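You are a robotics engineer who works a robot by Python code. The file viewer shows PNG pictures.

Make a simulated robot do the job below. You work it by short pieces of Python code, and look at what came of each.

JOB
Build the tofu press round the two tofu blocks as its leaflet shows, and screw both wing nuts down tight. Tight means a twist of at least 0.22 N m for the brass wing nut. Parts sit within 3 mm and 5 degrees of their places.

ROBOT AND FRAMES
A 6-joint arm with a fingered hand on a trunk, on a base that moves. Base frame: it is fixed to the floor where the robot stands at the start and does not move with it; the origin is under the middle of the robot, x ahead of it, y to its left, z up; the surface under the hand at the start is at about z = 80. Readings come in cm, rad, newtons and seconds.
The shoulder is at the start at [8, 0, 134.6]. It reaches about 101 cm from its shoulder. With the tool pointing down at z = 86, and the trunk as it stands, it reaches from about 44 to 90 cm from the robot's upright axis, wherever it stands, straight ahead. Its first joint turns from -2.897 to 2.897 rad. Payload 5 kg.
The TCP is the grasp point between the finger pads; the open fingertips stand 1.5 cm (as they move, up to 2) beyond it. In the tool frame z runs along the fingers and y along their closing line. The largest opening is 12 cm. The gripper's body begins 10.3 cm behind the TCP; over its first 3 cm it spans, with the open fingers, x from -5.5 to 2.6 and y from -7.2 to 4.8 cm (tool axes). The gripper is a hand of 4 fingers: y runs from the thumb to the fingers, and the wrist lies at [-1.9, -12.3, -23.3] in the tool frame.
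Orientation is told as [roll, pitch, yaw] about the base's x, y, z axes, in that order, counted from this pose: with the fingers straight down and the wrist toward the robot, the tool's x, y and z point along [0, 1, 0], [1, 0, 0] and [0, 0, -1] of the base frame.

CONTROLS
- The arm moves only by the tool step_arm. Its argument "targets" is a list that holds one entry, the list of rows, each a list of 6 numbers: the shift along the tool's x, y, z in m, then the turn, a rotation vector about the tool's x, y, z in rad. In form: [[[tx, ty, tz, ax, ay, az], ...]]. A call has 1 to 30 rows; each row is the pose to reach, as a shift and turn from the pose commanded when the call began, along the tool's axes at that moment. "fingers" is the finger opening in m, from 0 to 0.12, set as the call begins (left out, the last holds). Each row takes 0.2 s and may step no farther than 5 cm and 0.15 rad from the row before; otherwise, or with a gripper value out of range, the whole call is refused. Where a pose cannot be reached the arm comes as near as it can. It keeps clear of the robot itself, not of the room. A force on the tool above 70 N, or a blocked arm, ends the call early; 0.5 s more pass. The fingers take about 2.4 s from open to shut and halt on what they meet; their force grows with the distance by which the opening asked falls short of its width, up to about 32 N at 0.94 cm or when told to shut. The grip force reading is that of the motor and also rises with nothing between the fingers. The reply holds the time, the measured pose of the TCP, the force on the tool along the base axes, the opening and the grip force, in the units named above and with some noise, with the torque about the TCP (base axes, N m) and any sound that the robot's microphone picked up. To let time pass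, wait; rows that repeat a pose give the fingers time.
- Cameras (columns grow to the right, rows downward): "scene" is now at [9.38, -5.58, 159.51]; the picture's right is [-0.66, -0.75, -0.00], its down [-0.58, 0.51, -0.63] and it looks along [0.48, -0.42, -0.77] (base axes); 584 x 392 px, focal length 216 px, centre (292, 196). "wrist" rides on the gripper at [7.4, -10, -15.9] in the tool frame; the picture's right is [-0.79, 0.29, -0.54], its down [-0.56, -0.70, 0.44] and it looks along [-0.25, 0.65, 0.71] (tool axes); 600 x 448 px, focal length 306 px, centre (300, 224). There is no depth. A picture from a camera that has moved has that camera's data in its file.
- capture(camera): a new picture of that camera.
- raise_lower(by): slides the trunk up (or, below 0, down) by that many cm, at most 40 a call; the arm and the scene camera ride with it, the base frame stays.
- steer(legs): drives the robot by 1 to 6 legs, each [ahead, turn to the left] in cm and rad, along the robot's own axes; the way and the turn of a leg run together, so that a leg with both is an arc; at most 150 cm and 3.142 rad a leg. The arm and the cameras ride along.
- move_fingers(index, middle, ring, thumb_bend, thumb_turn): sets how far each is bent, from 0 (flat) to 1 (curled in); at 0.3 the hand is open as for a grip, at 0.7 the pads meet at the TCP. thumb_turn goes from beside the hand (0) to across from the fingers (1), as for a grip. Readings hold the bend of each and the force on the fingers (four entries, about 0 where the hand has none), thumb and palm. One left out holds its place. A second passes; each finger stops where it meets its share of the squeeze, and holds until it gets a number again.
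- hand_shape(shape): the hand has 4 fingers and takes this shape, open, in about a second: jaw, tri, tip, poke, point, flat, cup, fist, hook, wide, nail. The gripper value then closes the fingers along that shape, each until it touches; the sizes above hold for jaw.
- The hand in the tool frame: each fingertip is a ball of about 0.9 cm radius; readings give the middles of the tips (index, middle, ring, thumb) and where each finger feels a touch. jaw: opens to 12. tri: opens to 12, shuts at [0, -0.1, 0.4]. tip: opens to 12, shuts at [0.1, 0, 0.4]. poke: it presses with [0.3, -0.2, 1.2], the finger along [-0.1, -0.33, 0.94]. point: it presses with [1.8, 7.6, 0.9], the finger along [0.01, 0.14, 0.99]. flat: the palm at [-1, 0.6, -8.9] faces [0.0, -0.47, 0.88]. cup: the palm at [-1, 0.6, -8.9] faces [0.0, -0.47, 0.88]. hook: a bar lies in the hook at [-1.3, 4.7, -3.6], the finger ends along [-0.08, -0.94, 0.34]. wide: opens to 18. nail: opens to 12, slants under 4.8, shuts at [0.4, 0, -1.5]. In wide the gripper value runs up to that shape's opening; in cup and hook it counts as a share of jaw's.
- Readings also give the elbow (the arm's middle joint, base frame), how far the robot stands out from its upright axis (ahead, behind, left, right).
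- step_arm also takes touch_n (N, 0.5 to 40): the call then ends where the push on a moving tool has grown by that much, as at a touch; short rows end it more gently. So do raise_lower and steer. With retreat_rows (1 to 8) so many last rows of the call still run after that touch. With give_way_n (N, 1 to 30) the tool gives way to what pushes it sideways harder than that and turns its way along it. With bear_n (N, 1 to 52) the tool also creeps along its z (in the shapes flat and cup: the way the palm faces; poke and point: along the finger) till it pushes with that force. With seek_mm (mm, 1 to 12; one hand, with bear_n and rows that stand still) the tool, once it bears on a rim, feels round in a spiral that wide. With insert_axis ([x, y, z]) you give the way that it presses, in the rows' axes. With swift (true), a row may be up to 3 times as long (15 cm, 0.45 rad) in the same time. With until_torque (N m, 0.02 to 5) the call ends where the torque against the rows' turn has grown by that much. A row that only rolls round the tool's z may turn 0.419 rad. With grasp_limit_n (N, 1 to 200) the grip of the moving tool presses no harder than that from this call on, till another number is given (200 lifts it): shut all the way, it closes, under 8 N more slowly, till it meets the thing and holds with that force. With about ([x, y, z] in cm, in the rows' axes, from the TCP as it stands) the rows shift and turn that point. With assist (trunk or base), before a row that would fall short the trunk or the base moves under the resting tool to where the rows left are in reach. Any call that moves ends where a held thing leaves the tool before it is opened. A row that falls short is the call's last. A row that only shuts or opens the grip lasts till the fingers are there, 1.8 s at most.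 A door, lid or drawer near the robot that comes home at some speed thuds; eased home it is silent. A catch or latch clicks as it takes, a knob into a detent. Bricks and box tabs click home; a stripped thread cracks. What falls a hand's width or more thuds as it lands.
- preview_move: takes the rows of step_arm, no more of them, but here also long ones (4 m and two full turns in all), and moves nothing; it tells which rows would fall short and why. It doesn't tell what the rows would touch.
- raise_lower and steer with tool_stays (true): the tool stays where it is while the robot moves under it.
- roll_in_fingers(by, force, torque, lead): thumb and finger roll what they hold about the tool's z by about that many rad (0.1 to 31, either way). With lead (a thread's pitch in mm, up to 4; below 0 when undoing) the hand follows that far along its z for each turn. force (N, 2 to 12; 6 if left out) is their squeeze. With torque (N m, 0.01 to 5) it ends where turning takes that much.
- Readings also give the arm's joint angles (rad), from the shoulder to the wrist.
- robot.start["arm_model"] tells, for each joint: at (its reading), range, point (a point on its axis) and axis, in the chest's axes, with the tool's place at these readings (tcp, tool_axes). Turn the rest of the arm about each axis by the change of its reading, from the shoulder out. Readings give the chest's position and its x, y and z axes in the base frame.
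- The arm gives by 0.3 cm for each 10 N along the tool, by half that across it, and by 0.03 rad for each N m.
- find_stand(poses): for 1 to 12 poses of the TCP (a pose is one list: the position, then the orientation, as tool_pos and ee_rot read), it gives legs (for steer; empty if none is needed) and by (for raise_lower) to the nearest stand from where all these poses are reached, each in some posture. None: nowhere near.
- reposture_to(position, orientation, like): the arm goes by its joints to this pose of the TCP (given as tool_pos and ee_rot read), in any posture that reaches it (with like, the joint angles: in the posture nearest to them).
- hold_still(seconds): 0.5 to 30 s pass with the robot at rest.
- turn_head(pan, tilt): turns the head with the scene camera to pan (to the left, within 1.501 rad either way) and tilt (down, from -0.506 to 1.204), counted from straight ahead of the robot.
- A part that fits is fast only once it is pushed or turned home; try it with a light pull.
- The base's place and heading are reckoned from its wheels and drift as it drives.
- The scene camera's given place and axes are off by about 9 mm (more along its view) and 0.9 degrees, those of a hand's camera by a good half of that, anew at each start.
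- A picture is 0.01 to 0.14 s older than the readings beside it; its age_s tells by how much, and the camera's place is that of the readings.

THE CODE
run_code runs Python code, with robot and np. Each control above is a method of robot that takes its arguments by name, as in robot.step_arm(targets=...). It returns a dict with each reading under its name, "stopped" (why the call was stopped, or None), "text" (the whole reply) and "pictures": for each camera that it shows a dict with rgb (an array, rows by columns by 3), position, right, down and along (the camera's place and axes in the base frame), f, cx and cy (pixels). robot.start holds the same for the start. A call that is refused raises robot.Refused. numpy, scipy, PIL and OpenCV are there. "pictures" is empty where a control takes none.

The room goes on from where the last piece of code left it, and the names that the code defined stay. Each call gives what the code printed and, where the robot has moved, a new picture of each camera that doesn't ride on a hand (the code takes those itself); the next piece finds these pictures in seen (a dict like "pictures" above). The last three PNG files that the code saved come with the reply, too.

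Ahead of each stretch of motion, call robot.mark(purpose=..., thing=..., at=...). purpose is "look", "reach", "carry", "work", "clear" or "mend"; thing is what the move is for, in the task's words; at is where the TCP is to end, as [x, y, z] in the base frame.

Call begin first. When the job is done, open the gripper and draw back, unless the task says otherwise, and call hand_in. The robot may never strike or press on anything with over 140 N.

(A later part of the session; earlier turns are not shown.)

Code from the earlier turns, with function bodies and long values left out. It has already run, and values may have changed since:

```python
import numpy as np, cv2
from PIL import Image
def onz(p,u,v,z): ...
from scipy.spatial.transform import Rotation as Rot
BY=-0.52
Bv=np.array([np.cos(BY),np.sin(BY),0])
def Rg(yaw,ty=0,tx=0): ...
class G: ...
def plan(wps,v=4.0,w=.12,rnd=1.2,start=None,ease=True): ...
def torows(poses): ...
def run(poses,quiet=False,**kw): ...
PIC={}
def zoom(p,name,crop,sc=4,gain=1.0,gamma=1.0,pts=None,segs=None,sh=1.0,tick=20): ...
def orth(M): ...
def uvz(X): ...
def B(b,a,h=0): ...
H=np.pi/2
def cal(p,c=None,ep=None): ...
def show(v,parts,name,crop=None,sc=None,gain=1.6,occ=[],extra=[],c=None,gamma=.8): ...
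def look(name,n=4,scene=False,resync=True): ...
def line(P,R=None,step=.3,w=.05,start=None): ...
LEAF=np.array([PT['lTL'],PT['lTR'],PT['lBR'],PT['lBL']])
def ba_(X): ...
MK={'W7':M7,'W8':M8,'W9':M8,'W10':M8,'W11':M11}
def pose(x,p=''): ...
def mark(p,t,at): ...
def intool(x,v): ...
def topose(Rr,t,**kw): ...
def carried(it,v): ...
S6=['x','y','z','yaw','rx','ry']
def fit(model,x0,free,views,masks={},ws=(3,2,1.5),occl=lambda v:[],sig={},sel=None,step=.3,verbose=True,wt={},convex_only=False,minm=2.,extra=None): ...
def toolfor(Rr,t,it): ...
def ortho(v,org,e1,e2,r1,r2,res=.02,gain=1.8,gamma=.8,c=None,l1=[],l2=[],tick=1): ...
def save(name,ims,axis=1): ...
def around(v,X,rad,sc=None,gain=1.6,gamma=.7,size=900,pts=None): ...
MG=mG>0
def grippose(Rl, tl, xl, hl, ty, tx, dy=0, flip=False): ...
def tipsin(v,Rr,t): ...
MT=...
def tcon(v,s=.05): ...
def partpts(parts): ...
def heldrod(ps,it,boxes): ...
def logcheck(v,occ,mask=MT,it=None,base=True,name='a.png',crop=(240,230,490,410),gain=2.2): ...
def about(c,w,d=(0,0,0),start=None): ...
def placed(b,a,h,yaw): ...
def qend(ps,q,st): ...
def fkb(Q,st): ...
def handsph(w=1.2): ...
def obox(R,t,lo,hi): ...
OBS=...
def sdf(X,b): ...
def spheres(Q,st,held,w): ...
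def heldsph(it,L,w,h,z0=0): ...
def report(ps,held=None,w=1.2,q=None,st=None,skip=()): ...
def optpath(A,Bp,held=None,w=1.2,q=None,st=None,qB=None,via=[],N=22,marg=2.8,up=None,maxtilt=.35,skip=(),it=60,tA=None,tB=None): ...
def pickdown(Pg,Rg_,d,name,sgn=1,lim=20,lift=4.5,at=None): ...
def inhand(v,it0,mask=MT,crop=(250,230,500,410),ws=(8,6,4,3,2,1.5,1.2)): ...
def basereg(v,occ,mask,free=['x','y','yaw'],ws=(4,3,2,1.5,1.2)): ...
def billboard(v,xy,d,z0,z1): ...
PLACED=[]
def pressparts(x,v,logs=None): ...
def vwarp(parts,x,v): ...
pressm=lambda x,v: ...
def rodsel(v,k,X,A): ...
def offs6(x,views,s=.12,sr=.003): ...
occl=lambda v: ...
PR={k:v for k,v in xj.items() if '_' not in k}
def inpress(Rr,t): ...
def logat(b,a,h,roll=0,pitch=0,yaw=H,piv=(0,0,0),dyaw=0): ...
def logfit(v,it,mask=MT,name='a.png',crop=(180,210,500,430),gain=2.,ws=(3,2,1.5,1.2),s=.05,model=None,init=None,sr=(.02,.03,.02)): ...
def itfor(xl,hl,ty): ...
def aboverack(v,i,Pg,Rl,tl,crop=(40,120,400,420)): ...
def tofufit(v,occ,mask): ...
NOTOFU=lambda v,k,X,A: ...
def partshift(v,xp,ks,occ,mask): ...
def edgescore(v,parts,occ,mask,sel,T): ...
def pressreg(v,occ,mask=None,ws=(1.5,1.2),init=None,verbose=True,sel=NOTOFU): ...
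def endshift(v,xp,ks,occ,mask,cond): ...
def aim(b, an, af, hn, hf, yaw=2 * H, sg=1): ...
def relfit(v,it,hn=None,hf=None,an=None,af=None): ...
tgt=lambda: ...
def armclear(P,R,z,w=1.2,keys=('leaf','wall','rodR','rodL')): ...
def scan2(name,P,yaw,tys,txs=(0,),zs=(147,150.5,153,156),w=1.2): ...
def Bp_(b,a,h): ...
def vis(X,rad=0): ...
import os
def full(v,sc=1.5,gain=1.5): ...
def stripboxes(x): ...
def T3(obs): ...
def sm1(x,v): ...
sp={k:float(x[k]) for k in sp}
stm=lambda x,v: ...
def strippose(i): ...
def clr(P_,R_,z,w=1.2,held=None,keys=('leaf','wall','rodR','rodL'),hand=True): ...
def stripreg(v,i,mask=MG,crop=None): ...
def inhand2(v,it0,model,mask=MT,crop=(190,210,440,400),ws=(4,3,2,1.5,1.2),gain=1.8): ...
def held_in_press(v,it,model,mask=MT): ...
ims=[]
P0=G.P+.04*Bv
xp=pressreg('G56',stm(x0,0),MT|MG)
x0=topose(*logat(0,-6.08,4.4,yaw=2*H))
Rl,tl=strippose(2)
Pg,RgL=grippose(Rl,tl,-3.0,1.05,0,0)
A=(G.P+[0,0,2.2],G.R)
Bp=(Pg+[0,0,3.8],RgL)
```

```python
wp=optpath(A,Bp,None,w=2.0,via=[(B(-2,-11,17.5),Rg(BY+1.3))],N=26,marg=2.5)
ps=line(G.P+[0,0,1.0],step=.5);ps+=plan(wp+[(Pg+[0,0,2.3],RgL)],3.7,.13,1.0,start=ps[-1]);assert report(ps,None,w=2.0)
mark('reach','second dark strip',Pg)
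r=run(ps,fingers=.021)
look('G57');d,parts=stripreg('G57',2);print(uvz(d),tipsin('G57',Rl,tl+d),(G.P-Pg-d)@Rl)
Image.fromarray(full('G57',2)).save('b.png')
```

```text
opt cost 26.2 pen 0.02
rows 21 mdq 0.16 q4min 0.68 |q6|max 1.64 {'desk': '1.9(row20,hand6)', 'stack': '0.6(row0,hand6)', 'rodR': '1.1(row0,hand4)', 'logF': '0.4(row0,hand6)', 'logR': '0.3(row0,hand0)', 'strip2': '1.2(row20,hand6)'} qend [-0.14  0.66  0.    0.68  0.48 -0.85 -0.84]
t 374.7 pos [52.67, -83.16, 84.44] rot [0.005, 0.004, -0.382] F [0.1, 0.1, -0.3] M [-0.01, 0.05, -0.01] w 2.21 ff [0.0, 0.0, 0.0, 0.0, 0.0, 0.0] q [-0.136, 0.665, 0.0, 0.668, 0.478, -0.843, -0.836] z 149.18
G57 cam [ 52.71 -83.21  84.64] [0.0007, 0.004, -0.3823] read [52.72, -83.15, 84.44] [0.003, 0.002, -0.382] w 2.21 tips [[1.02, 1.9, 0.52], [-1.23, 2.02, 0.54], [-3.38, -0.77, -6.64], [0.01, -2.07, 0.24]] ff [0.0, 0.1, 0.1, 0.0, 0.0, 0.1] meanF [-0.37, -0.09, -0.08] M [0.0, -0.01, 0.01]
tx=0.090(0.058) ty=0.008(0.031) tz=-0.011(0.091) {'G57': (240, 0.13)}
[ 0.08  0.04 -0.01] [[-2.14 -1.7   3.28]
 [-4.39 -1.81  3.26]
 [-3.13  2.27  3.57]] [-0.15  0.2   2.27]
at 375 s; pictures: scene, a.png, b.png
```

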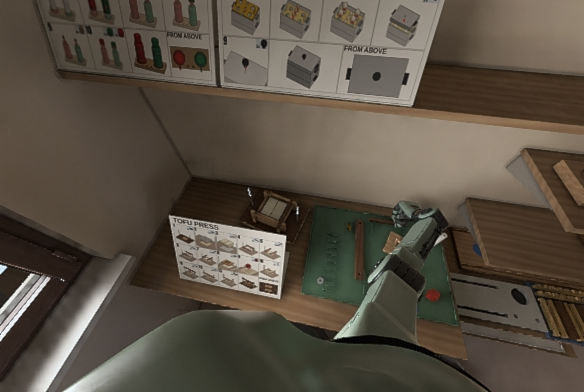

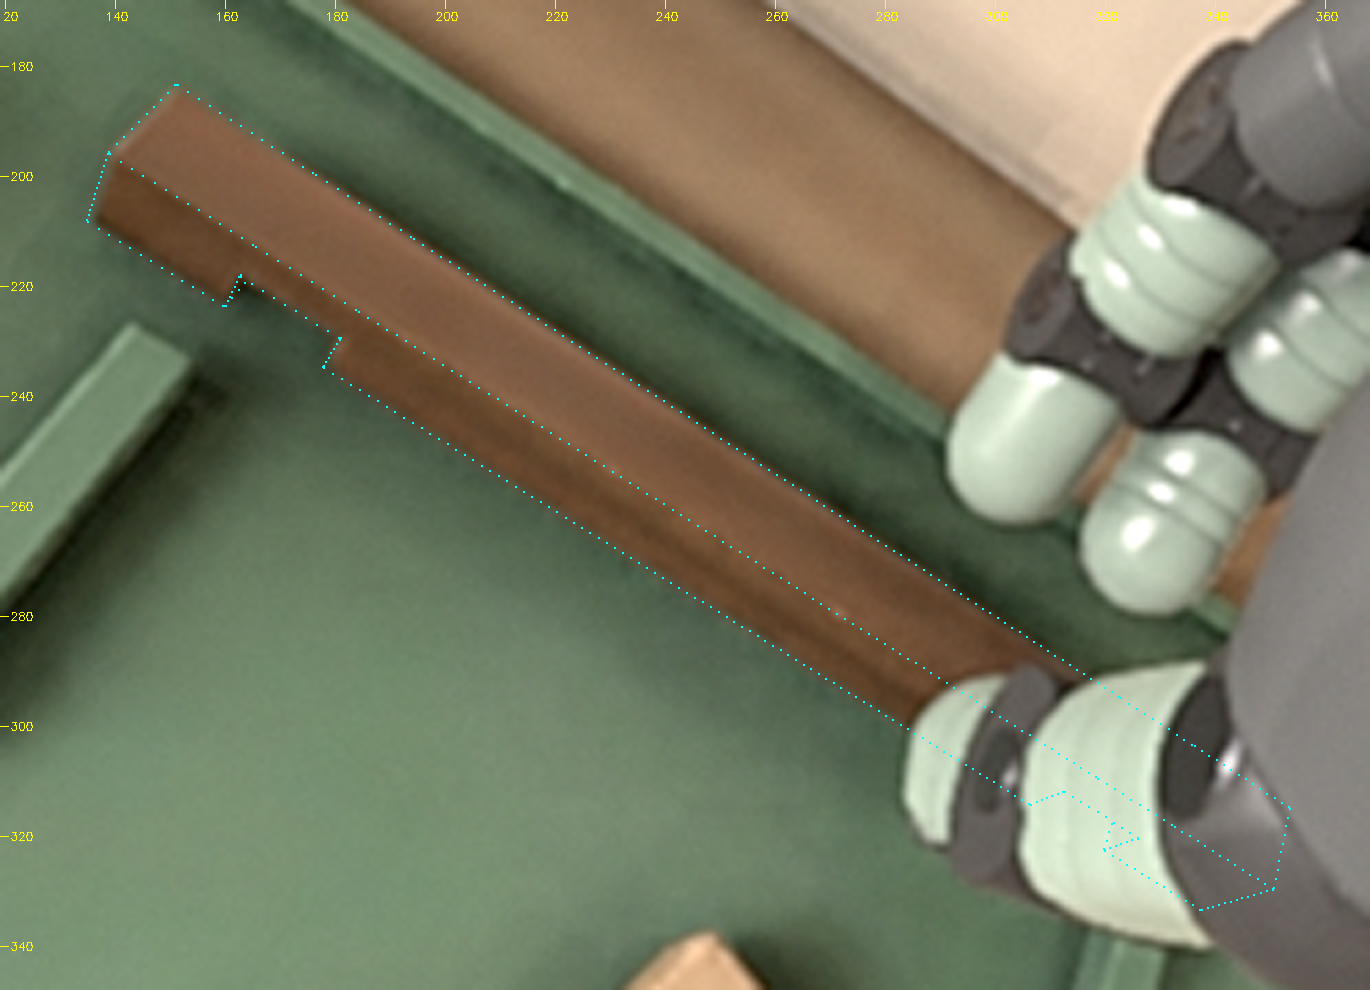

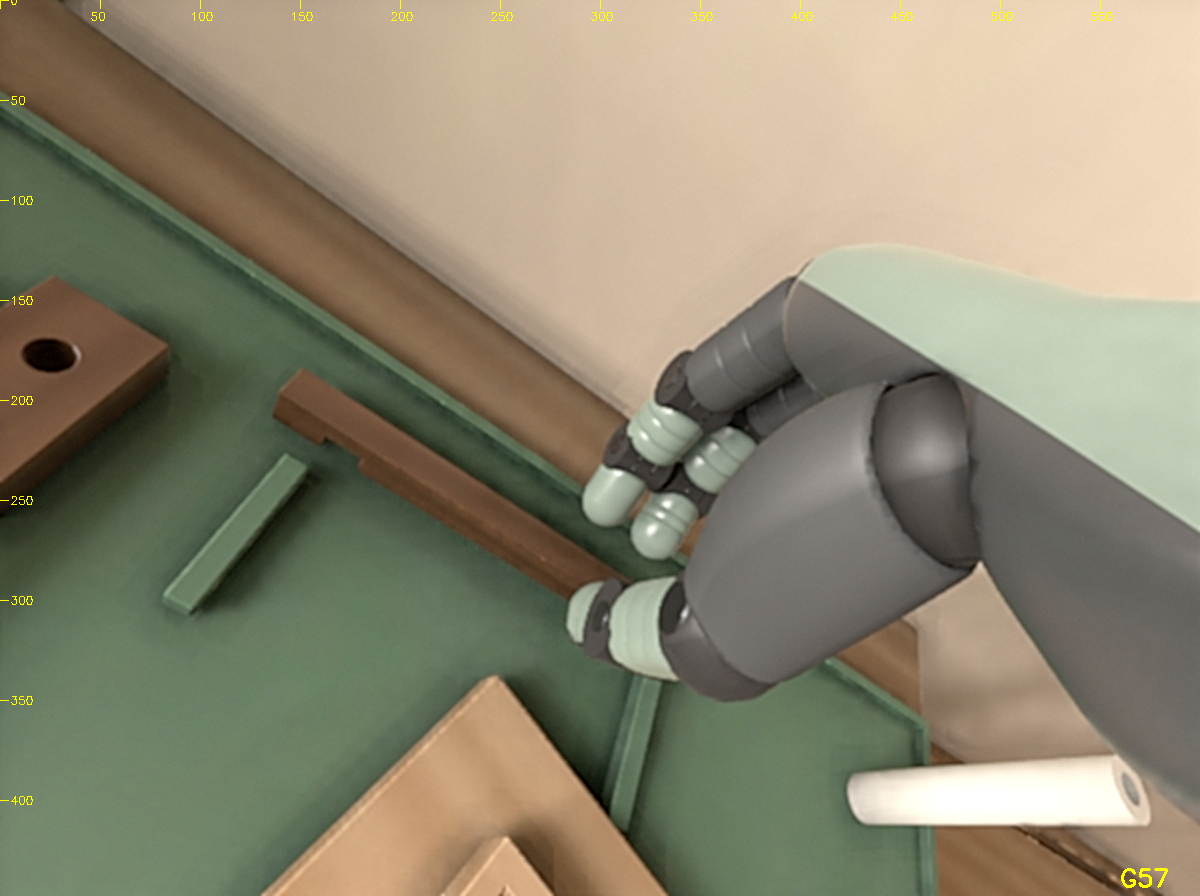

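```python
c=cal(PIC['G57']);rim=[(onz(c,u,w,81.35)-tl-d)@Rl for u,w in[(240,215.5),(280,241)]];print(np.round(rim,2))
assert min(abs(rim[0][1]),abs(rim[1][1]))>2.9
Pg,RgL=grippose(Rl,tl+d,-2.95,1.05,0,0)
P0=Pg+[0,0,.5];ps=line(P0,RgL,step=.35)+line(Pg-[0,0,.3],RgL,step=.1,start=(P0,RgL))
r=run(ps,touch_n=2.0);print(r.get('touch'),r['fingertips'],G.P-Pg)
```

```text
[[ 2.65 -3.2   0.51]
 [-1.04 -3.32  0.51]]
t 378.1 pos [52.93, -82.99, 82.39] rot [0.003, 0.002, -0.382] F [-0.5, -0.7, 0.1] M [0.01, -0.02, -0.01] w 2.17 ff [0.1, 0.1, 0.1, 0.0, 0.4, 0.0] q [-0.141, 0.723, 0.0, 0.49, 0.532, -0.733, -0.913] z 149.17
  >> stopped in row 12: the force on the tool changed by as much as was asked; the commanded pose now lies on the row's line, as far along as the tool got
None [[1.02, 1.9, 0.52], [-1.21, 1.88, 0.52], [-3.38, -0.77, -6.64], [0.01, -2.07, 0.24]] [-0.04  0.11  0.02]
at 378 s; pictures: scene
```

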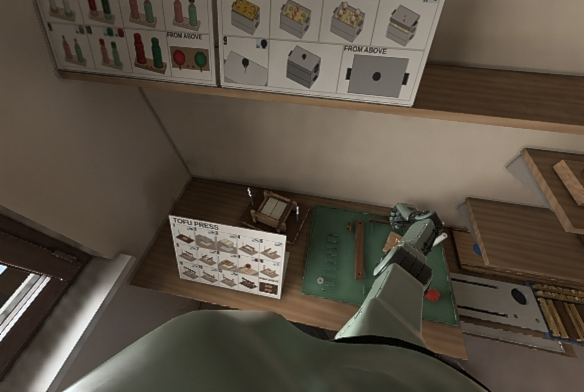

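```python
r=run([(G.P-[0,0,.04],G.R)]*2,fingers=0.0,grasp_limit_n=16);print(r['fingertips'])
mark('carry','second dark strip',B(3,6.08,6.4))
P0=G.P.copy();r=run(line(P0+[0,0,.8],step=.4)+line(P0+[0,0,2.4],step=.8,start=(P0+[0,0,.8],G.R)))
look('G58')
IS=inhand2('G58',itfor(-2.95,1.0,0),stm,crop=(130,150,400,380))
```

```text
t 379.8 pos [52.93, -82.99, 82.39] rot [0.003, 0.002, -0.382] F [0.0, -0.3, 1.1] M [0.0, 0.01, 0.03] w 0.7 ff [6.8, 8.5, 0.0, 0.1, 14.9, 0.1] q [-0.141, 0.723, 0.0, 0.492, 0.532, -0.733, -0.913] z 149.17
  >> touch: [[1.07, 0.45, 0.41], [-1.07, 0.47, 0.57], -, [0.02, -0.69, 0.27]]
[[1.06, 1.18, 0.54], [-1.13, 1.01, 0.51], [-3.36, -0.83, -7.4], [0.12, -1.42, 0.29]]
t 381.2 pos [52.85, -83.16, 84.71] rot [0.003, 0.002, -0.382] F [-0.4, -0.5, -0.2] M [0.02, -0.01, -0.01] w 0.74 ff [8.1, 8.2, 0.0, 0.1, 16.2, 0.1] q [-0.141, 0.658, 0.0, 0.689, 0.469, -0.852, -0.824] z 149.17
  >> touch: [[1.23, 0.54, 0.32], [-1.13, 0.34, 0.47], -, [-0.04, -0.8, 0.28]]
G58 cam [ 53.02 -83.06  84.69] [0.001, 0.0044, -0.3807] read [52.87, -83.16, 84.71] [0.003, 0.002, -0.382] w 0.74 tips [[1.2, 1.12, 0.4], [-1.24, 1.07, 0.41], [-3.28, -0.45, -7.85], [0.09, -1.56, 0.32]] ff [8.0, 8.2, 0.0, 0.1, 16.1, 0.0] meanF [0.2, 0.26, -0.28] M [0.0, 0.01, 0.0]
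x=54.105(0.063) y=-80.336(0.029) z=83.139(0.087) yaw=1.136(0.017) rx=0.012(0.025) ry=0.009(0.027) {'G58': (288, 0.2)}
touch in part [[-1.69, -0.59, 1.09], [-4.06, -0.66, 1.02], [-3.0, 0.64, 1.22]]
[ 0.01 -0.01  0.05] [ 2.93 -0.    1.55]
at 382 s; pictures: scene, a.png
```

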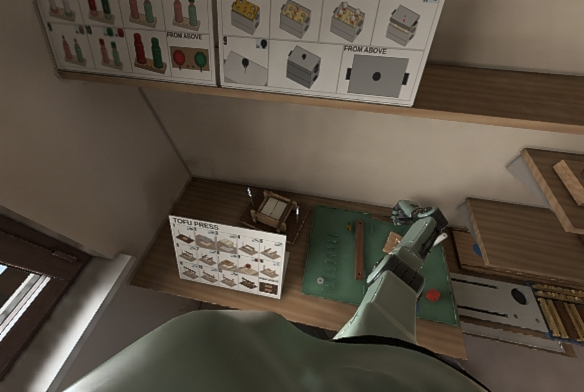

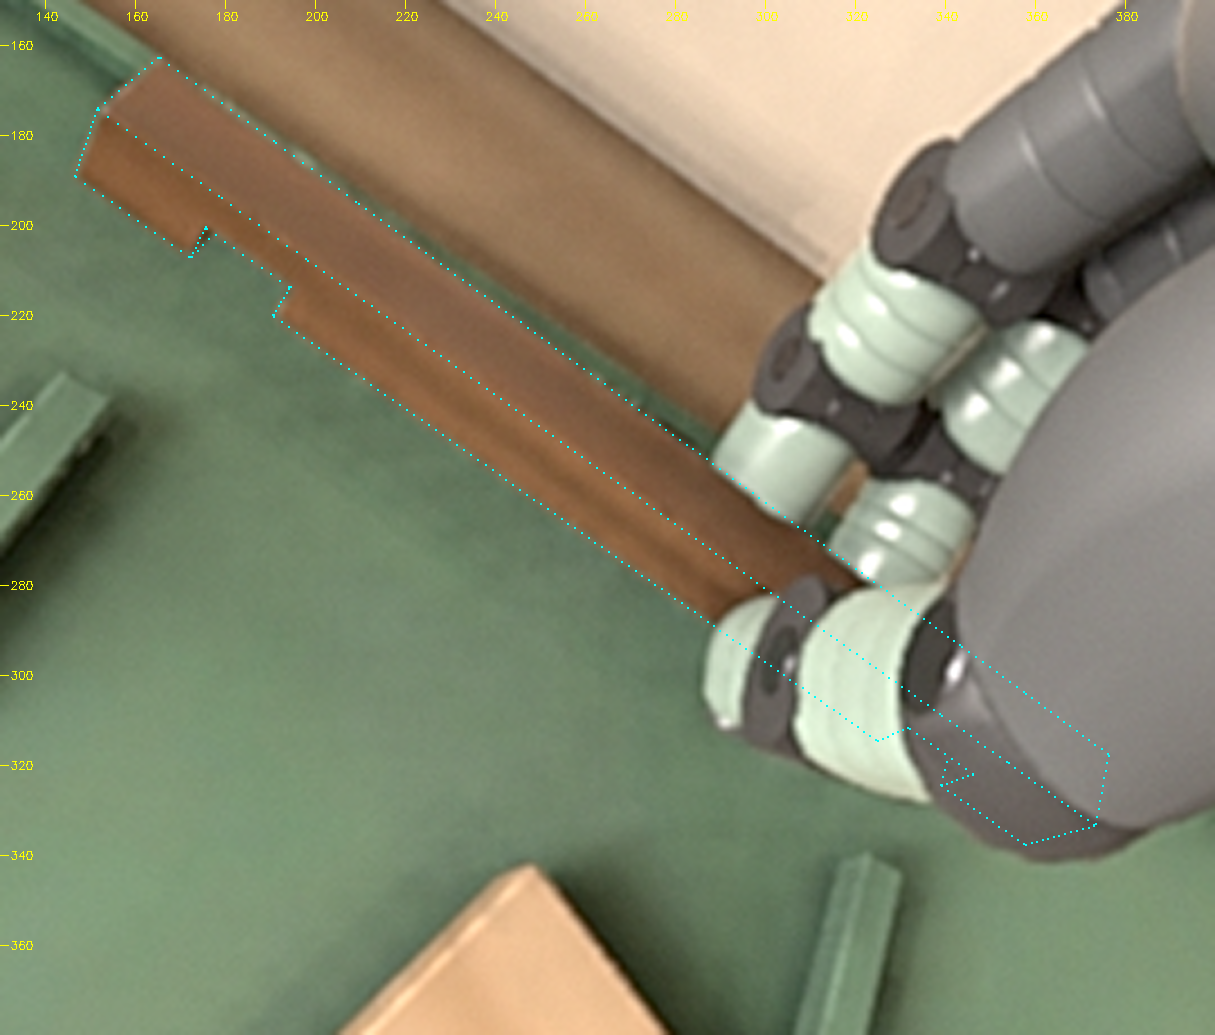

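```python
GP=np.array([-2.95,0,1.1]);G.reg=pose(PR);del OBS['strip2']
x0=carried(itfor(-2.95,1.05,0),'G58');x0['yaw']-=.05
x=fit(stm,x0,S6,['G58'],MK,ws=(4,3,2,1.5,1.2),sig=dict(x=.5,y=.5,z=.5,yaw=.1,rx=.05,ry=.006),step=.12,extra=tcon('G58',.06));IS=intool(x,'G58')
print(Rot.from_matrix(IS[0]@np.diag([1.,-1,-1])).as_rotvec().round(3),IS[1],IS[1]+IS[0]@GP)
held=heldsph(IS,17,1.22,1.56);RO=-.02;PV=(0,0,.8)
Pt,Rt=toolfor(*logat(0,6.08,6.7,yaw=2*H,roll=RO,piv=PV),IS)
P2,R2=toolfor(*logat(0,5.5,8.8,yaw=2*H,roll=RO,piv=PV),IS)
via=[toolfor(*logat(4,-14,16.5,yaw=2*H-.4),IS),toolfor(*logat(1,-2,15,yaw=2*H-.1),IS)]
wp=optpath((G.P,G.R),(P2,R2),held,up=IS[0][:,2],via=via,N=28,marg=2.5)
ps=plan(wp[1:],3.4,.12,.8);ps+=line(Pt,Rt,step=.8,start=ps[-1])
print(report(ps,held));print(np.round([ba_(p[0]) for p in ps],1).tolist())
report([toolfor(*logat(0,6.08,4.9,yaw=2*H,roll=RO,piv=PV),IS)],None,w=1.6,q=G.qend)
print(robot.preview_move(targets=[torows(ps)])['text'][:100])
```

```text
x=54.103(0.059) y=-80.342(0.025) z=83.143(0.085) yaw=1.141(0.006) rx=0.003(0.023) ry=-0.001(0.006) {'G58': (275, 0.2)}
[-0.   -0.    0.05] [ 2.93 -0.    1.55] [-0.02 -0.15  0.45]
opt cost 24.5 pen 0.01
rows 24 mdq 0.11 q4min 0.72 |q6|max 1.56 {'desk': '1.9(row0,held)', 'stack': '1.8(row23,held)', 'logB': '0.4(row23,held)', 'rodR': '2.4(row12,held)', 'rodL': '1.0(row23,hand10)', 'wall': '2.5(row11,hand14)', 'leaf': '3.7(row23,arm)', 'logF': '0.4(row23,held)', 'logL': '2.0(row23,held)', 'bar': '2.8(row0,held)'} qend [-1.01  0.65  0.    0.88  0.62 -1.27 -1.23]
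True
[[18.9, -52.2, 2.4], [18.3, -49.6, 3.7], [17.7, -46.7, 5.2], [17.0, -43.8, 6.7], [16.2, -40.9, 8.1], [15.5, -38.0, 9.5], [14.7, -35.0, 10.9], [13.9, -32.0, 12.2], [13.1, -29.0, 13.4], [12.3, -25.9, 14.4], [11.5, -22.8, 15.3], [10.6, -19.6, 16.0], [9.8, -16.5, 16.3], [8.9, -13.2, 16.1], [8.0, -10.0, 15.6], [7.1, -7.0, 14.8], [6.1, -3.9, 13.8], [5.2, -0.9, 12.8], [4.2, 2.1, 11.6], [3.3, 4.7, 10.7], [3.0, 5.6, 10.3], [3.0, 5.8, 9.6], [3.0, 6.0, 8.9], [3.0, 6.2, 8.2]]
rows 1 mdq 0.08 q4min 0.80 |q6|max 1.22 {'stack': '0.1(row0,hand0)', 'logB': '0.5(row0,hand7)', 'rodL': '0.9(row0,hand12)', 'leaf': '3.4(row0,arm)', 'logL': '0.8(row0,hand0)'} qend [-1.01  0.67  0.    0.8   0.63 -1.22 -1.27]
every row is in reach
fingertips at the last pose, as now bent (base frame): [[73.0, -23.6, 90.8], [
at 382 s; pictures: scene
```

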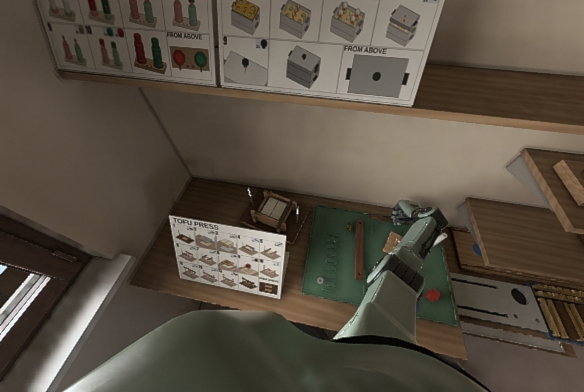

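```python
r=run(ps)
look('G59');x0,xp=held_in_press('G59',IS,stm)
x,IS2=logfit('G59',IS,crop=(110,110,450,400),model=stm,gain=2.2,sr=(.02,.02,.005))
```

```text
t 386.9 pos [73.47, -25.39, 91.14] rot [-0.002, -0.025, 1.01] F [-0.5, -0.2, -0.9] M [0.01, 0.01, -0.03] w 0.75 ff [7.4, 8.2, 0.0, 0.0, 15.6, 0.1] q [-1.011, 0.634, 0.0, 0.918, 0.625, -1.279, -1.225] z 149.17
  >> touch: [[1.13, 0.54, 0.37], [-1.15, 0.38, 0.54], -, [0.0, -0.69, 0.3]]
G59 cam [ 73.47 -25.23  91.14] [-0.0041, -0.0244, 1.0093] read [73.47, -25.39, 91.19] [-0.004, -0.025, 1.01] w 0.75 tips [[1.0, 1.13, 0.4], [-1.07, 1.04, 0.52], [-3.28, -0.45, -7.85], [0.09, -1.56, 0.32]] ff [7.4, 8.2, 0.0, 0.0, 15.6, 0.0] meanF [-0.15, -0.09, -0.47] M [0.01, -0.06, 0.01]
G59_x=0.005(0.013) G59_y=0.066(0.015) G59_z=-0.073(0.029) G59_i=-0.002(0.002) G59_j=0.001(0.002) G59_k=-0.001(0.001) {'G59': (894, 0.37)}
carried: notches (b,a,h at neck) [[-6.3, 5.93, 7.7], [5.86, 5.92, 7.74]] roll -0.028
G59_x=0.005(0.013) G59_y=0.066(0.015) G59_z=-0.073(0.029) G59_i=-0.002(0.002) G59_j=0.001(0.002) G59_k=-0.001(0.001) {'G59': (894, 0.37)}
x=71.044(0.025) y=-23.626(0.035) z=89.582(0.042) yaw=2.515(0.006) rx=-0.012(0.017) ry=0.002(0.005) {'G59': (287, 0.34)}
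ends +x,-x (b,a,h) [[-8.7, 6.11, 6.9], [8.29, 5.84, 6.94]] roll -0.014
in-hand change [ 0.01 -0.   -0.02] [-0.01 -0.    0.  ]
at 387 s; pictures: scene, a.png
```

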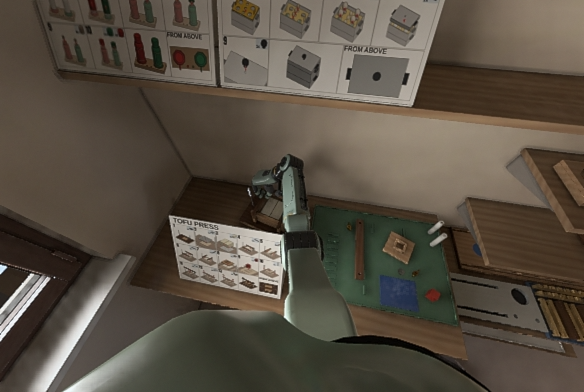

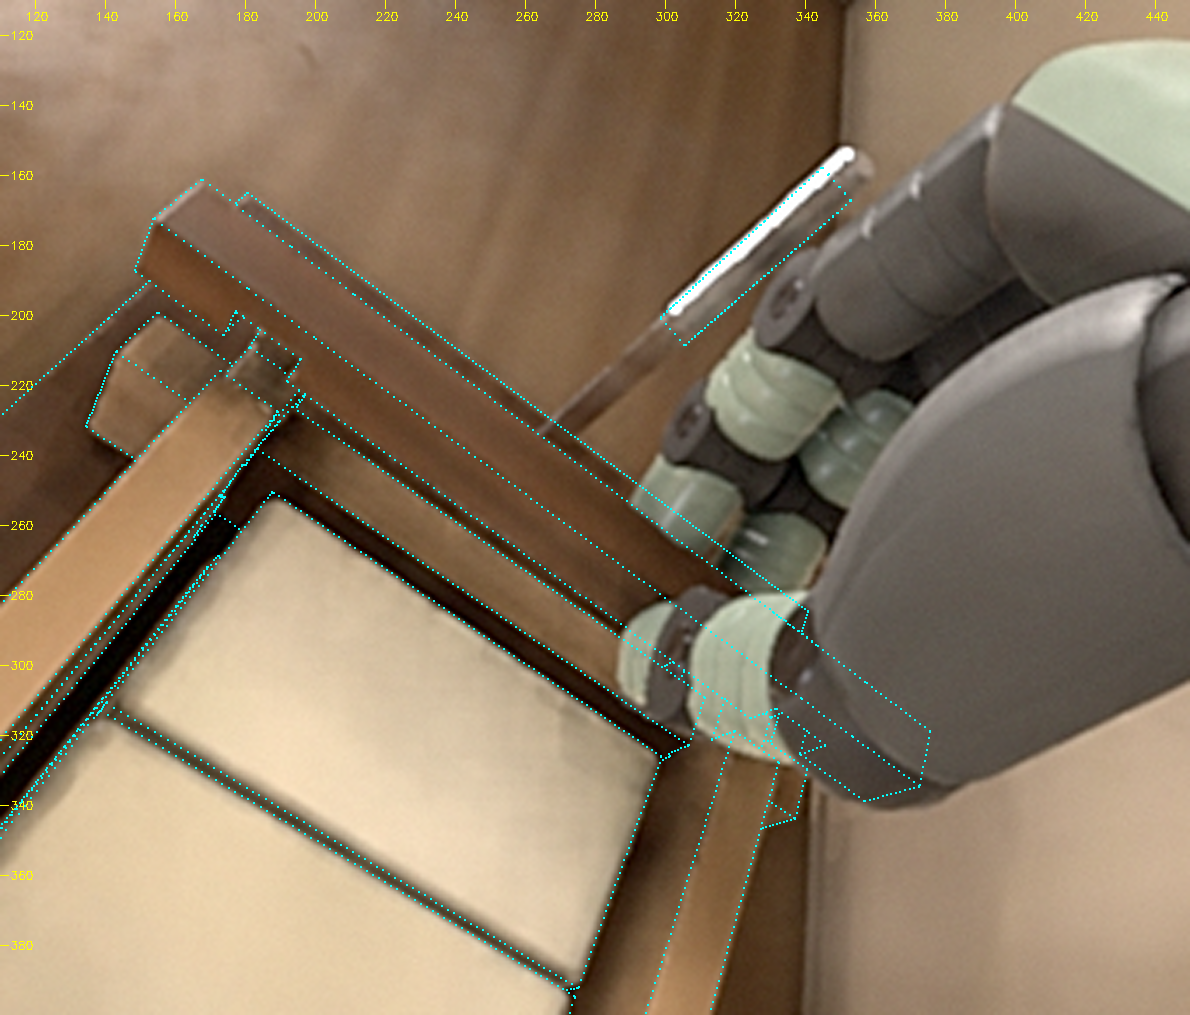

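```python
P1,R1=toolfor(*logat(0,6.08,6.1,yaw=2*H,roll=-.01,piv=PV),IS2)
r=run(line(P1,R1,step=.22),touch_n=2.5)
look('G60');x,IS3=logfit('G60',IS2,crop=(110,110,450,400),model=stm,gain=2.2,sr=(.02,.02,.005))
```

```text
t 388.7 pos [73.66, -25.21, 90.32] rot [-0.01, -0.018, 1.027] F [-0.5, 1.0, -0.3] M [0.0, -0.03, 0.0] w 0.75 ff [7.3, 8.3, 0.0, 0.1, 15.6, 0.0] q [-1.014, 0.656, 0.0, 0.857, 0.625, -1.257, -1.26] z 149.17
  >> touch: [[1.15, 0.48, 0.37], [-1.07, 0.48, 0.48], -, [0.0, -0.69, 0.33]]
G60 cam [ 73.66 -25.23  90.46] [-0.0092, -0.0167, 1.0285] read [73.68, -25.21, 90.32] [-0.008, -0.019, 1.028] w 0.75 tips [[1.0, 1.13, 0.4], [-1.07, 1.04, 0.52], [-3.28, -0.45, -7.85], [0.09, -1.56, 0.32]] ff [7.3, 8.2, 0.0, 0.0, 15.5, 0.0] meanF [0.15, 0.16, -0.13] M [0.02, 0.0, -0.03]
G60_x=-0.101(0.013) G60_y=0.026(0.016) G60_z=-0.014(0.036) G60_i=-0.002(0.002) G60_j=0.002(0.002) G60_k=-0.000(0.001) {'G60': (777, 0.33)}
x=71.215(0.027) y=-23.675(0.036) z=88.893(0.043) yaw=2.536(0.006) rx=0.002(0.017) ry=0.009(0.005) {'G60': (282, 0.37)}
ends +x,-x (b,a,h) [[-8.47, 6.09, 6.09], [8.53, 6.17, 6.25]] roll -0.001
in-hand change [0.01 0.   0.  ] [-0.    0.03 -0.01]
at 389 s; pictures: scene, a.png
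```

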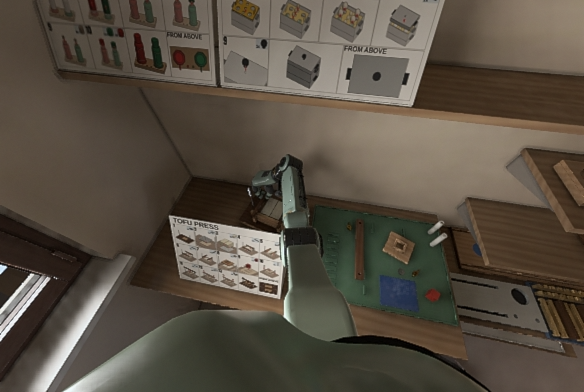

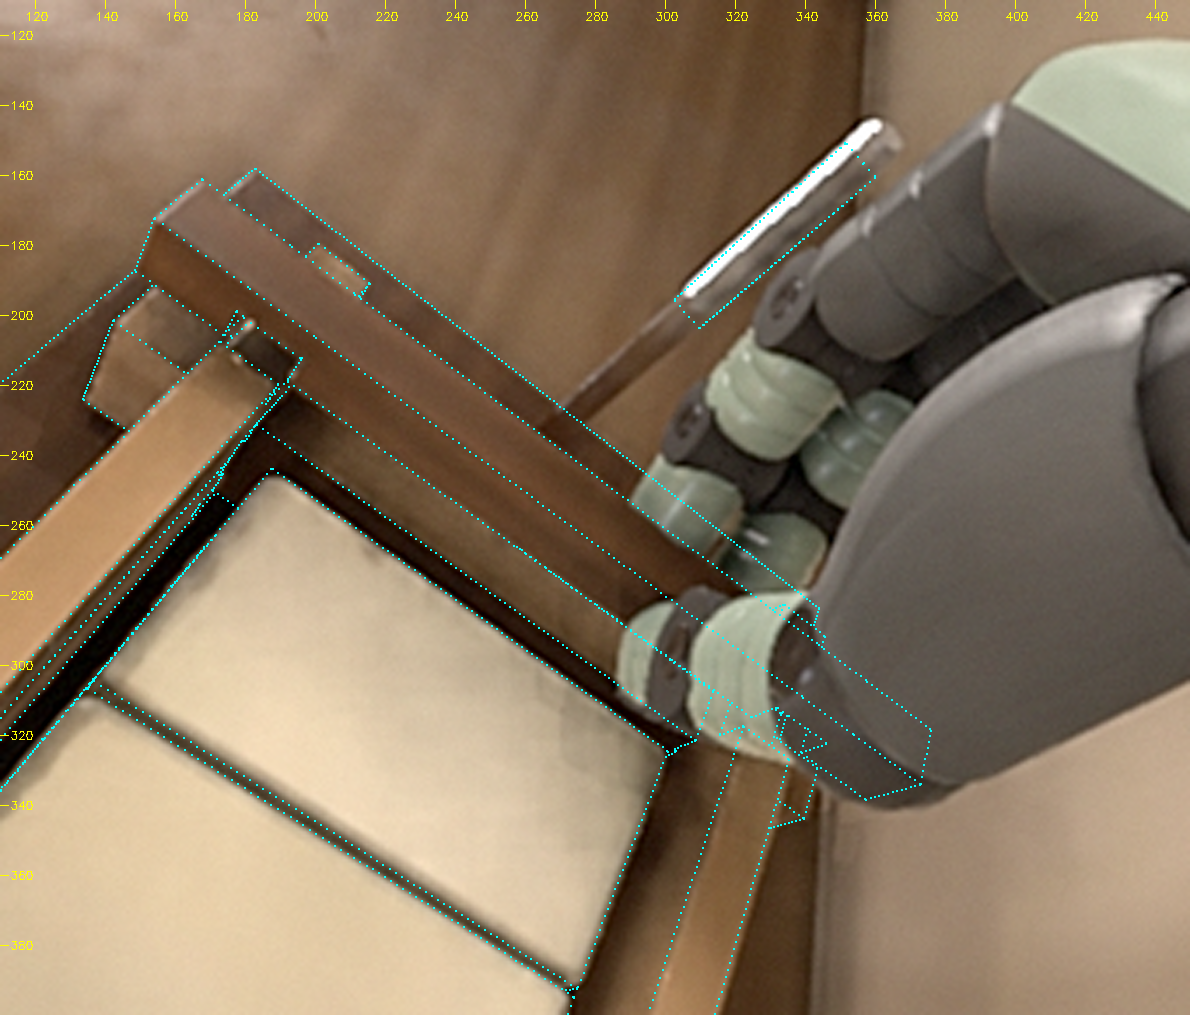

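```python
ISm=(orth(IS2[0]+IS3[0]),(IS2[1]+IS3[1])/2)
P1,R1=toolfor(*logat(0.0,6.085,6.05,yaw=2*H,roll=-.005,pitch=.006,piv=PV),ISm);P2,R2=toolfor(*logat(0.0,6.085,4.8,yaw=2*H,roll=-.005,pitch=.006,piv=PV),ISm)
ps=[(P1,R1)]+line(P2,R2,step=.12,start=(P1,R1))
r=run(ps,touch_n=2.0)
look('G61');x,IS4=logfit('G61',ISm,crop=(110,110,450,400),model=stm,gain=2.2,sr=(.02,.02,.008))
```

```text
t 392.2 pos [73.84, -25.16, 89.31] rot [-0.002, -0.021, 1.027] F [-0.3, 0.0, 1.1] M [-0.02, 0.01, -0.01] w 0.7 ff [6.8, 8.6, 0.1, 0.0, 15.6, 0.0] q [-1.012, 0.667, 0.0, 0.803, 0.639, -1.227, -1.286] z 149.17
  >> touch: [[1.07, 0.52, 0.41], [-1.17, 0.44, 0.48], -, [-0.01, -0.85, 0.41]]
  >> stopped in row 12: the force on the tool changed by as much as was asked; the commanded pose now lies on the row's line, as far along as the tool got
G61 cam [ 73.55 -25.17  89.18] [-0.0019, -0.0187, 1.027] read [73.84, -25.16, 89.31] [-0.002, -0.021, 1.027] w 0.7 tips [[1.1, 1.1, 0.47], [-1.07, 1.04, 0.52], [-3.28, -0.45, -7.85], [0.09, -1.56, 0.32]] ff [6.9, 8.5, 0.1, 0.1, 15.9, 0.1] meanF [0.37, -0.03, 0.84] M [-0.01, 0.03, 0.03]
G61_x=-0.120(0.011) G61_y=0.028(0.015) G61_z=-0.126(0.032) G61_i=-0.003(0.002) G61_j=0.001(0.002) G61_k=-0.002(0.001) {'G61': (728, 0.28)}
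x=71.103(0.028) y=-23.646(0.037) z=87.629(0.044) yaw=2.540(0.007) rx=0.007(0.016) ry=0.003(0.007) {'G61': (283, 0.3)}
ends +x,-x (b,a,h) [[-8.56, 6.02, 5.0], [8.44, 6.17, 5.04]] roll 0.004
in-hand change [0.01 0.   0.01] [-0.02  0.01  0.  ]
at 393 s; pictures: scene, a.png
```

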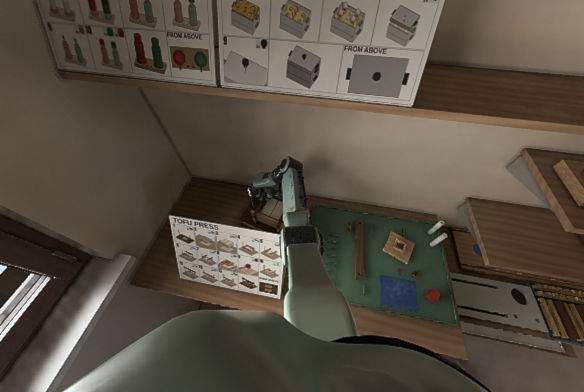

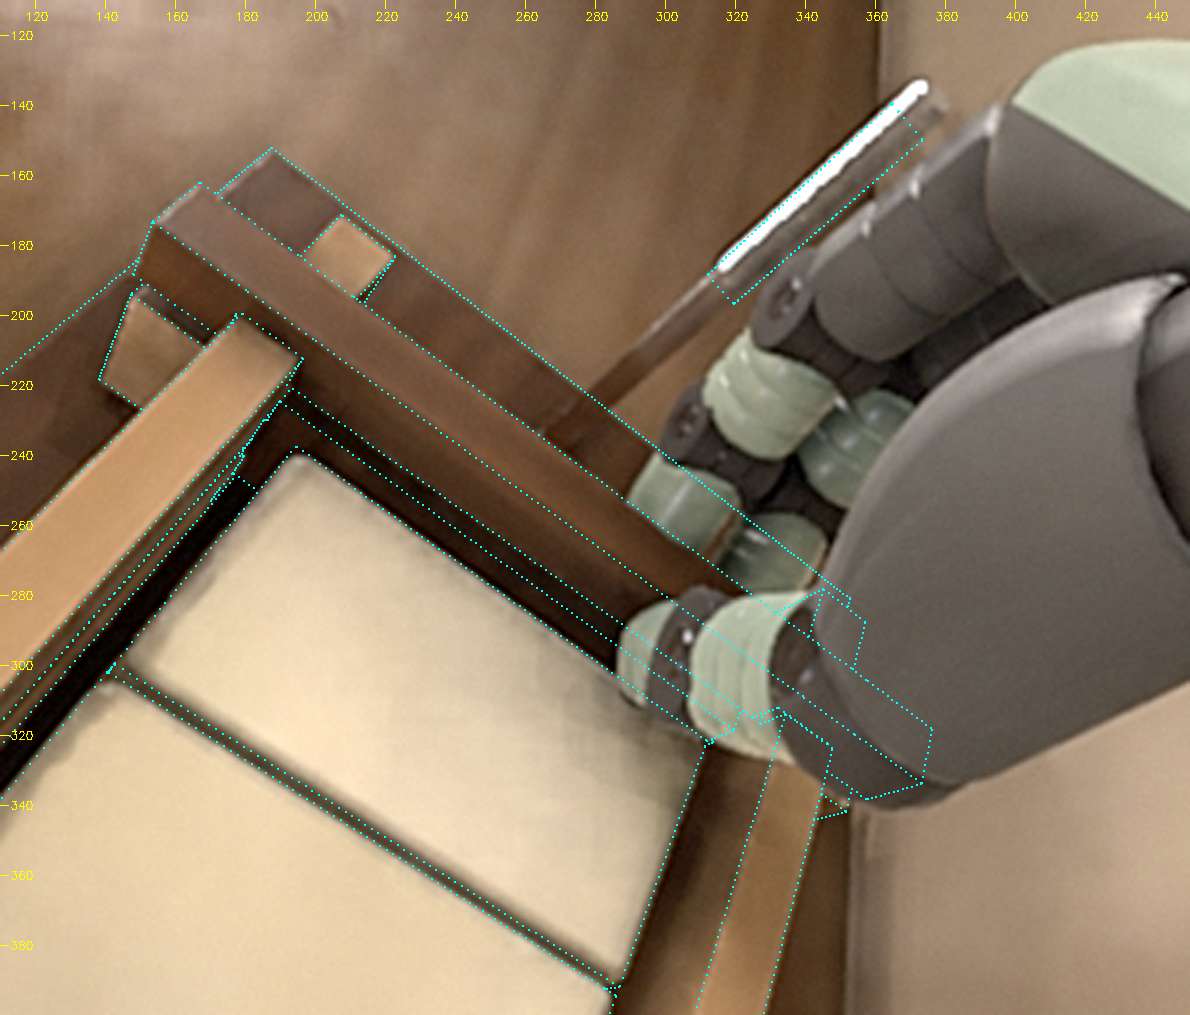

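```python
mark('clear','second dark strip',G.P+[0,0,.1])
P0=G.P.copy()
r=run([(P0+[0,0,.02],G.R),(P0+[0,0,.1],G.R),(P0+[0,0,.1],G.R)],fingers=0.016)
look('G62')
x0=topose(*logat(0,6.08,4.4,yaw=2*H));xp=pressreg('G62',stm(x0,0),MT|MG)
x0=topose(*logat(0,6.08,4.4,yaw=2*H))
im1=show('G62',stm(x0,0)+pressm(xp,'G62'),'a.png',crop=(110,130,400,380),gain=2.2)
zoom(PIC['G62'],'b.png',(110,130,400,380),4.5,2.2,.8);
```

```text
t 394.7 pos [73.58, -25.24, 89.45] rot [-0.002, -0.021, 1.027] F [-0.6, -0.4, 0.4] M [0.04, 0.0, 0.01] w 1.85 ff [0.1, 0.0, 0.0, 0.0, 0.0, 0.0] q [-1.011, 0.667, 0.0, 0.806, 0.639, -1.229, -1.286] z 149.17
G62 cam [ 73.63 -25.16  89.41] [-0.0006, -0.0197, 1.0273] read [73.59, -25.24, 89.45] [-0.002, -0.021, 1.027] w 1.76 tips [[1.15, 1.69, 0.51], [-1.15, 1.65, 0.44], [-3.32, -0.84, -6.63], [0.0, -1.78, 0.31]] ff [0.0, 0.1, 0.0, 0.0, 0.1, 0.1] meanF [0.03, -0.34, 0.38] M [-0.02, 0.01, 0.01]
G62_x=-0.040(0.011) G62_y=0.124(0.014) G62_z=0.015(0.031) G62_i=-0.002(0.002) G62_j=0.001(0.002) G62_k=-0.001(0.001) {'G62': (670, 0.3)}
at 395 s; pictures: scene, a.png, b.png
```

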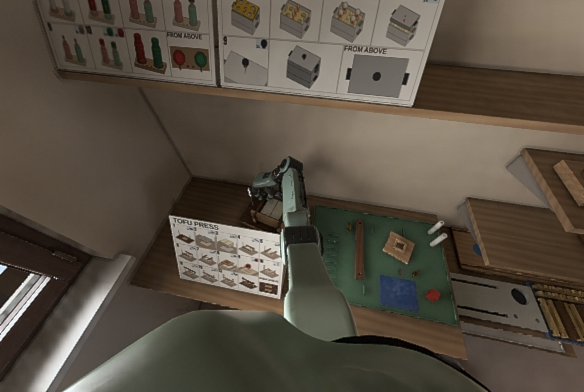

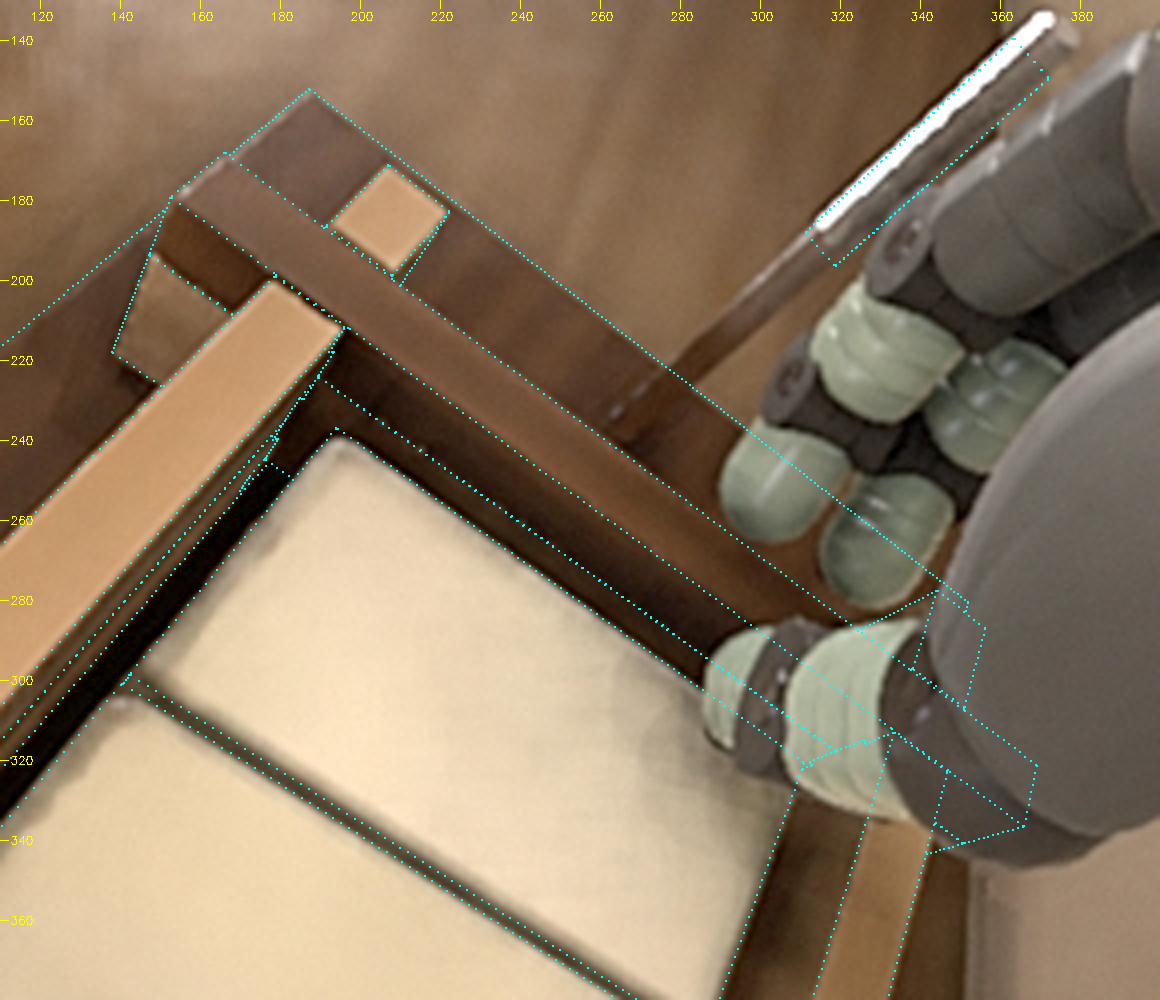

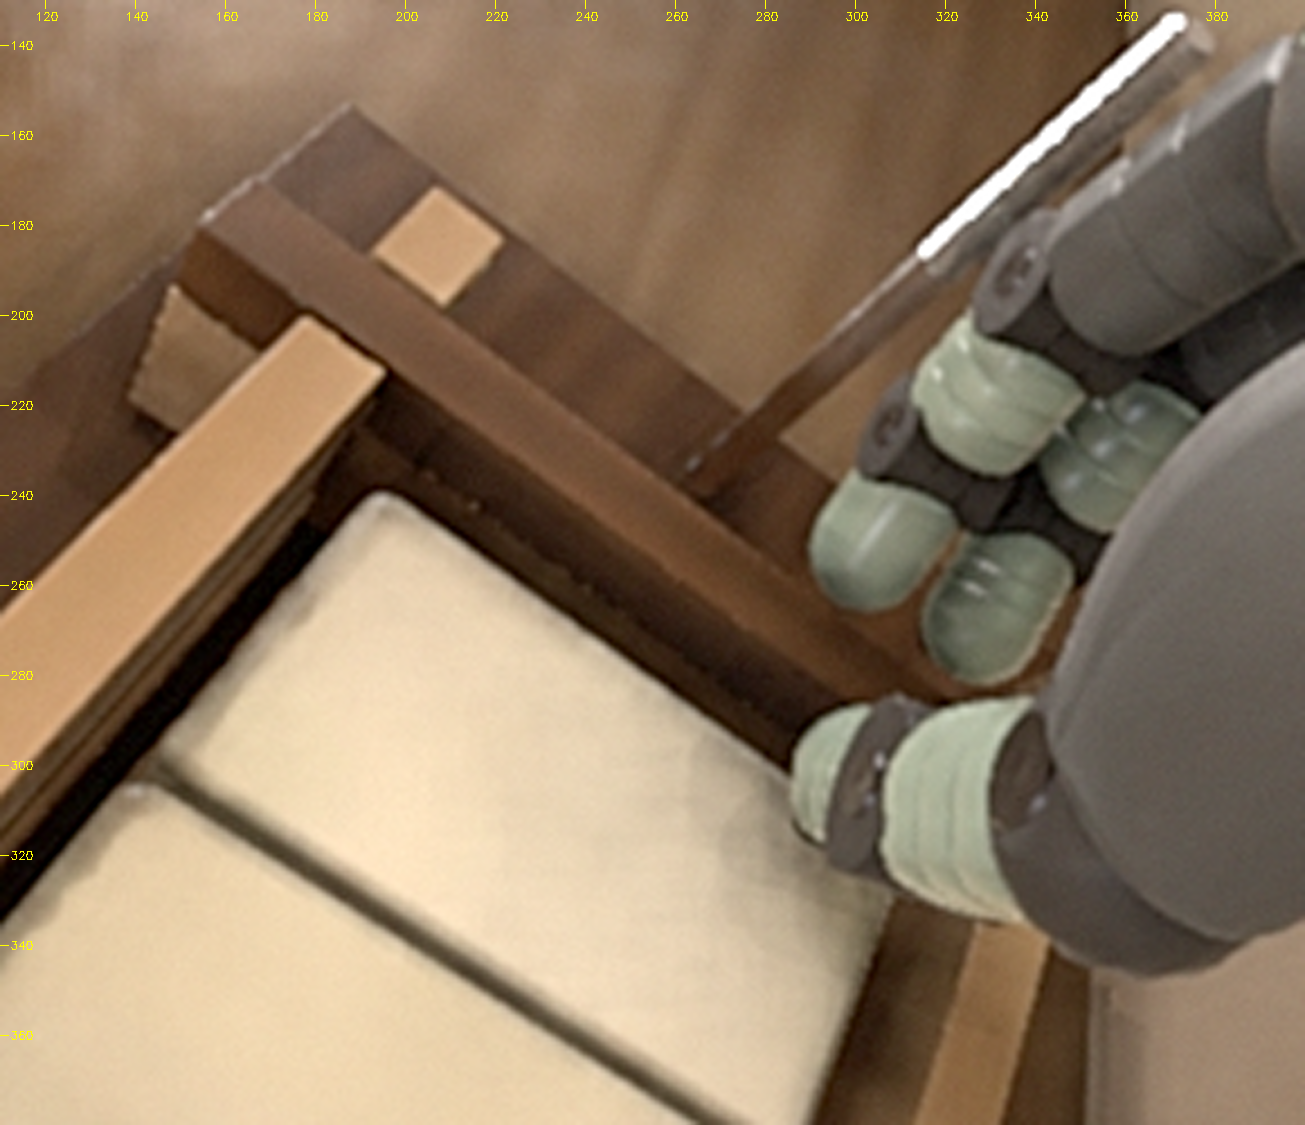

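```python
PLACED.append(('G62',0,6.08,4.4,2*H,stripboxes(sp)))
OBS['logL']=obox(OBS['logL'][0],OBS['logL'][1],[-8.6,5.4,0],[8.6,6.7,6.0])
print(LEAF if not callable(LEAF) else '')
Rf,tf,lo,hi=OBS['leaf'];Xc=tf+Rf@((lo+hi)/2);print(Xc,vis(Xc)[:12]);print(vis(tf+Rf@[hi[0]*.7,hi[1]*.8,0])[:8]);print(os.listdir('pics')[:50])
```

```text
[[ 59.85   8.19 106.55]
 [ 44.77 -31.14 106.55]
 [ 30.79 -25.61  80.25]
 [ 45.99  13.67  80.25]]
[45.35 -8.81 93.4 ] [(np.float64(13.3), 'W19'), (np.float64(13.1), 'W17'), (np.float64(10.2), 'G18'), (np.float64(10.2), 'G17'), (np.float64(10.1), 'G19'), (np.float64(10.1), 'G16'), (np.float64(10.0), 'G15'), (np.float64(9.7), 'G20'), (np.float64(7.8), 'W3'), (np.float64(7.6), 'W12'), (np.float64(3.7), 'S1'), (np.float64(3.2), 'S0')]
[(np.float64(9.0), 'G20'), (np.float64(8.8), 'G17'), (np.float64(8.8), 'G16'), (np.float64(8.7), 'W16'), (np.float64(8.7), 'G19'), (np.float64(8.7), 'G18'), (np.float64(8.7), 'G14'), (np.float64(8.6), 'G15')]
['115_wrist.png', '516_wrist.png', '220_scene.json', '289_wrist.png', '136_wrist.png', '898_wrist.json', '001_scene.png', '103_wrist.json', '576_scene.json', '799_wrist.json', '257_scene.png', '887_wrist.json', '421_wrist.json', '374_scene.json', '321_scene.png', '513_scene.png', '768_wrist.json', '511_scene.json', '922_wrist.png', '1055_scene.json', '291_scene.json', '370_wrist.png', '573_wrist.json', '870_wrist.png', '669_wrist.png', '215_wrist.png', '871_scene.json', '947_wrist.png', '750_wrist.png', '768_wrist.png', '173_wrist.png', '812_scene.json', '759_wrist.png', '1025_wrist.png', '937_wrist.json', '993_wrist.json', '415_wrist.png', '520_wrist.png', '930_wrist.json', '131_scene.png', '298_wrist.png', '1026_wrist.json', '096_wrist.json', '819_wrist.json', '838_wrist.png', '682_wrist.png', '076_wrist.png',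 '743_wrist.json', '101_wrist.png', '956_wrist.json']
at 395 s; pictures: none, as the robot has not moved
```

```python
LF=np.array(LEAF);e1=LF[1]-LF[0];Lw=np.linalg.norm(e1);e1/=Lw;e2=LF[0]-LF[3];Lh=np.linalg.norm(e2);e2/=Lh
for n,v in zip('abc',('W3','S1','W1')):
    try: Image.fromarray(ortho(v,LF[3],e1,e2,(0,Lw),(0,Lh),res=.03,gain=1.2,gamma=1.0,tick=5)).save(n+'.png')
    except Exception as e: print(v,e)
```

```text
at 395 s; pictures: a.png, b.png, c.png
```

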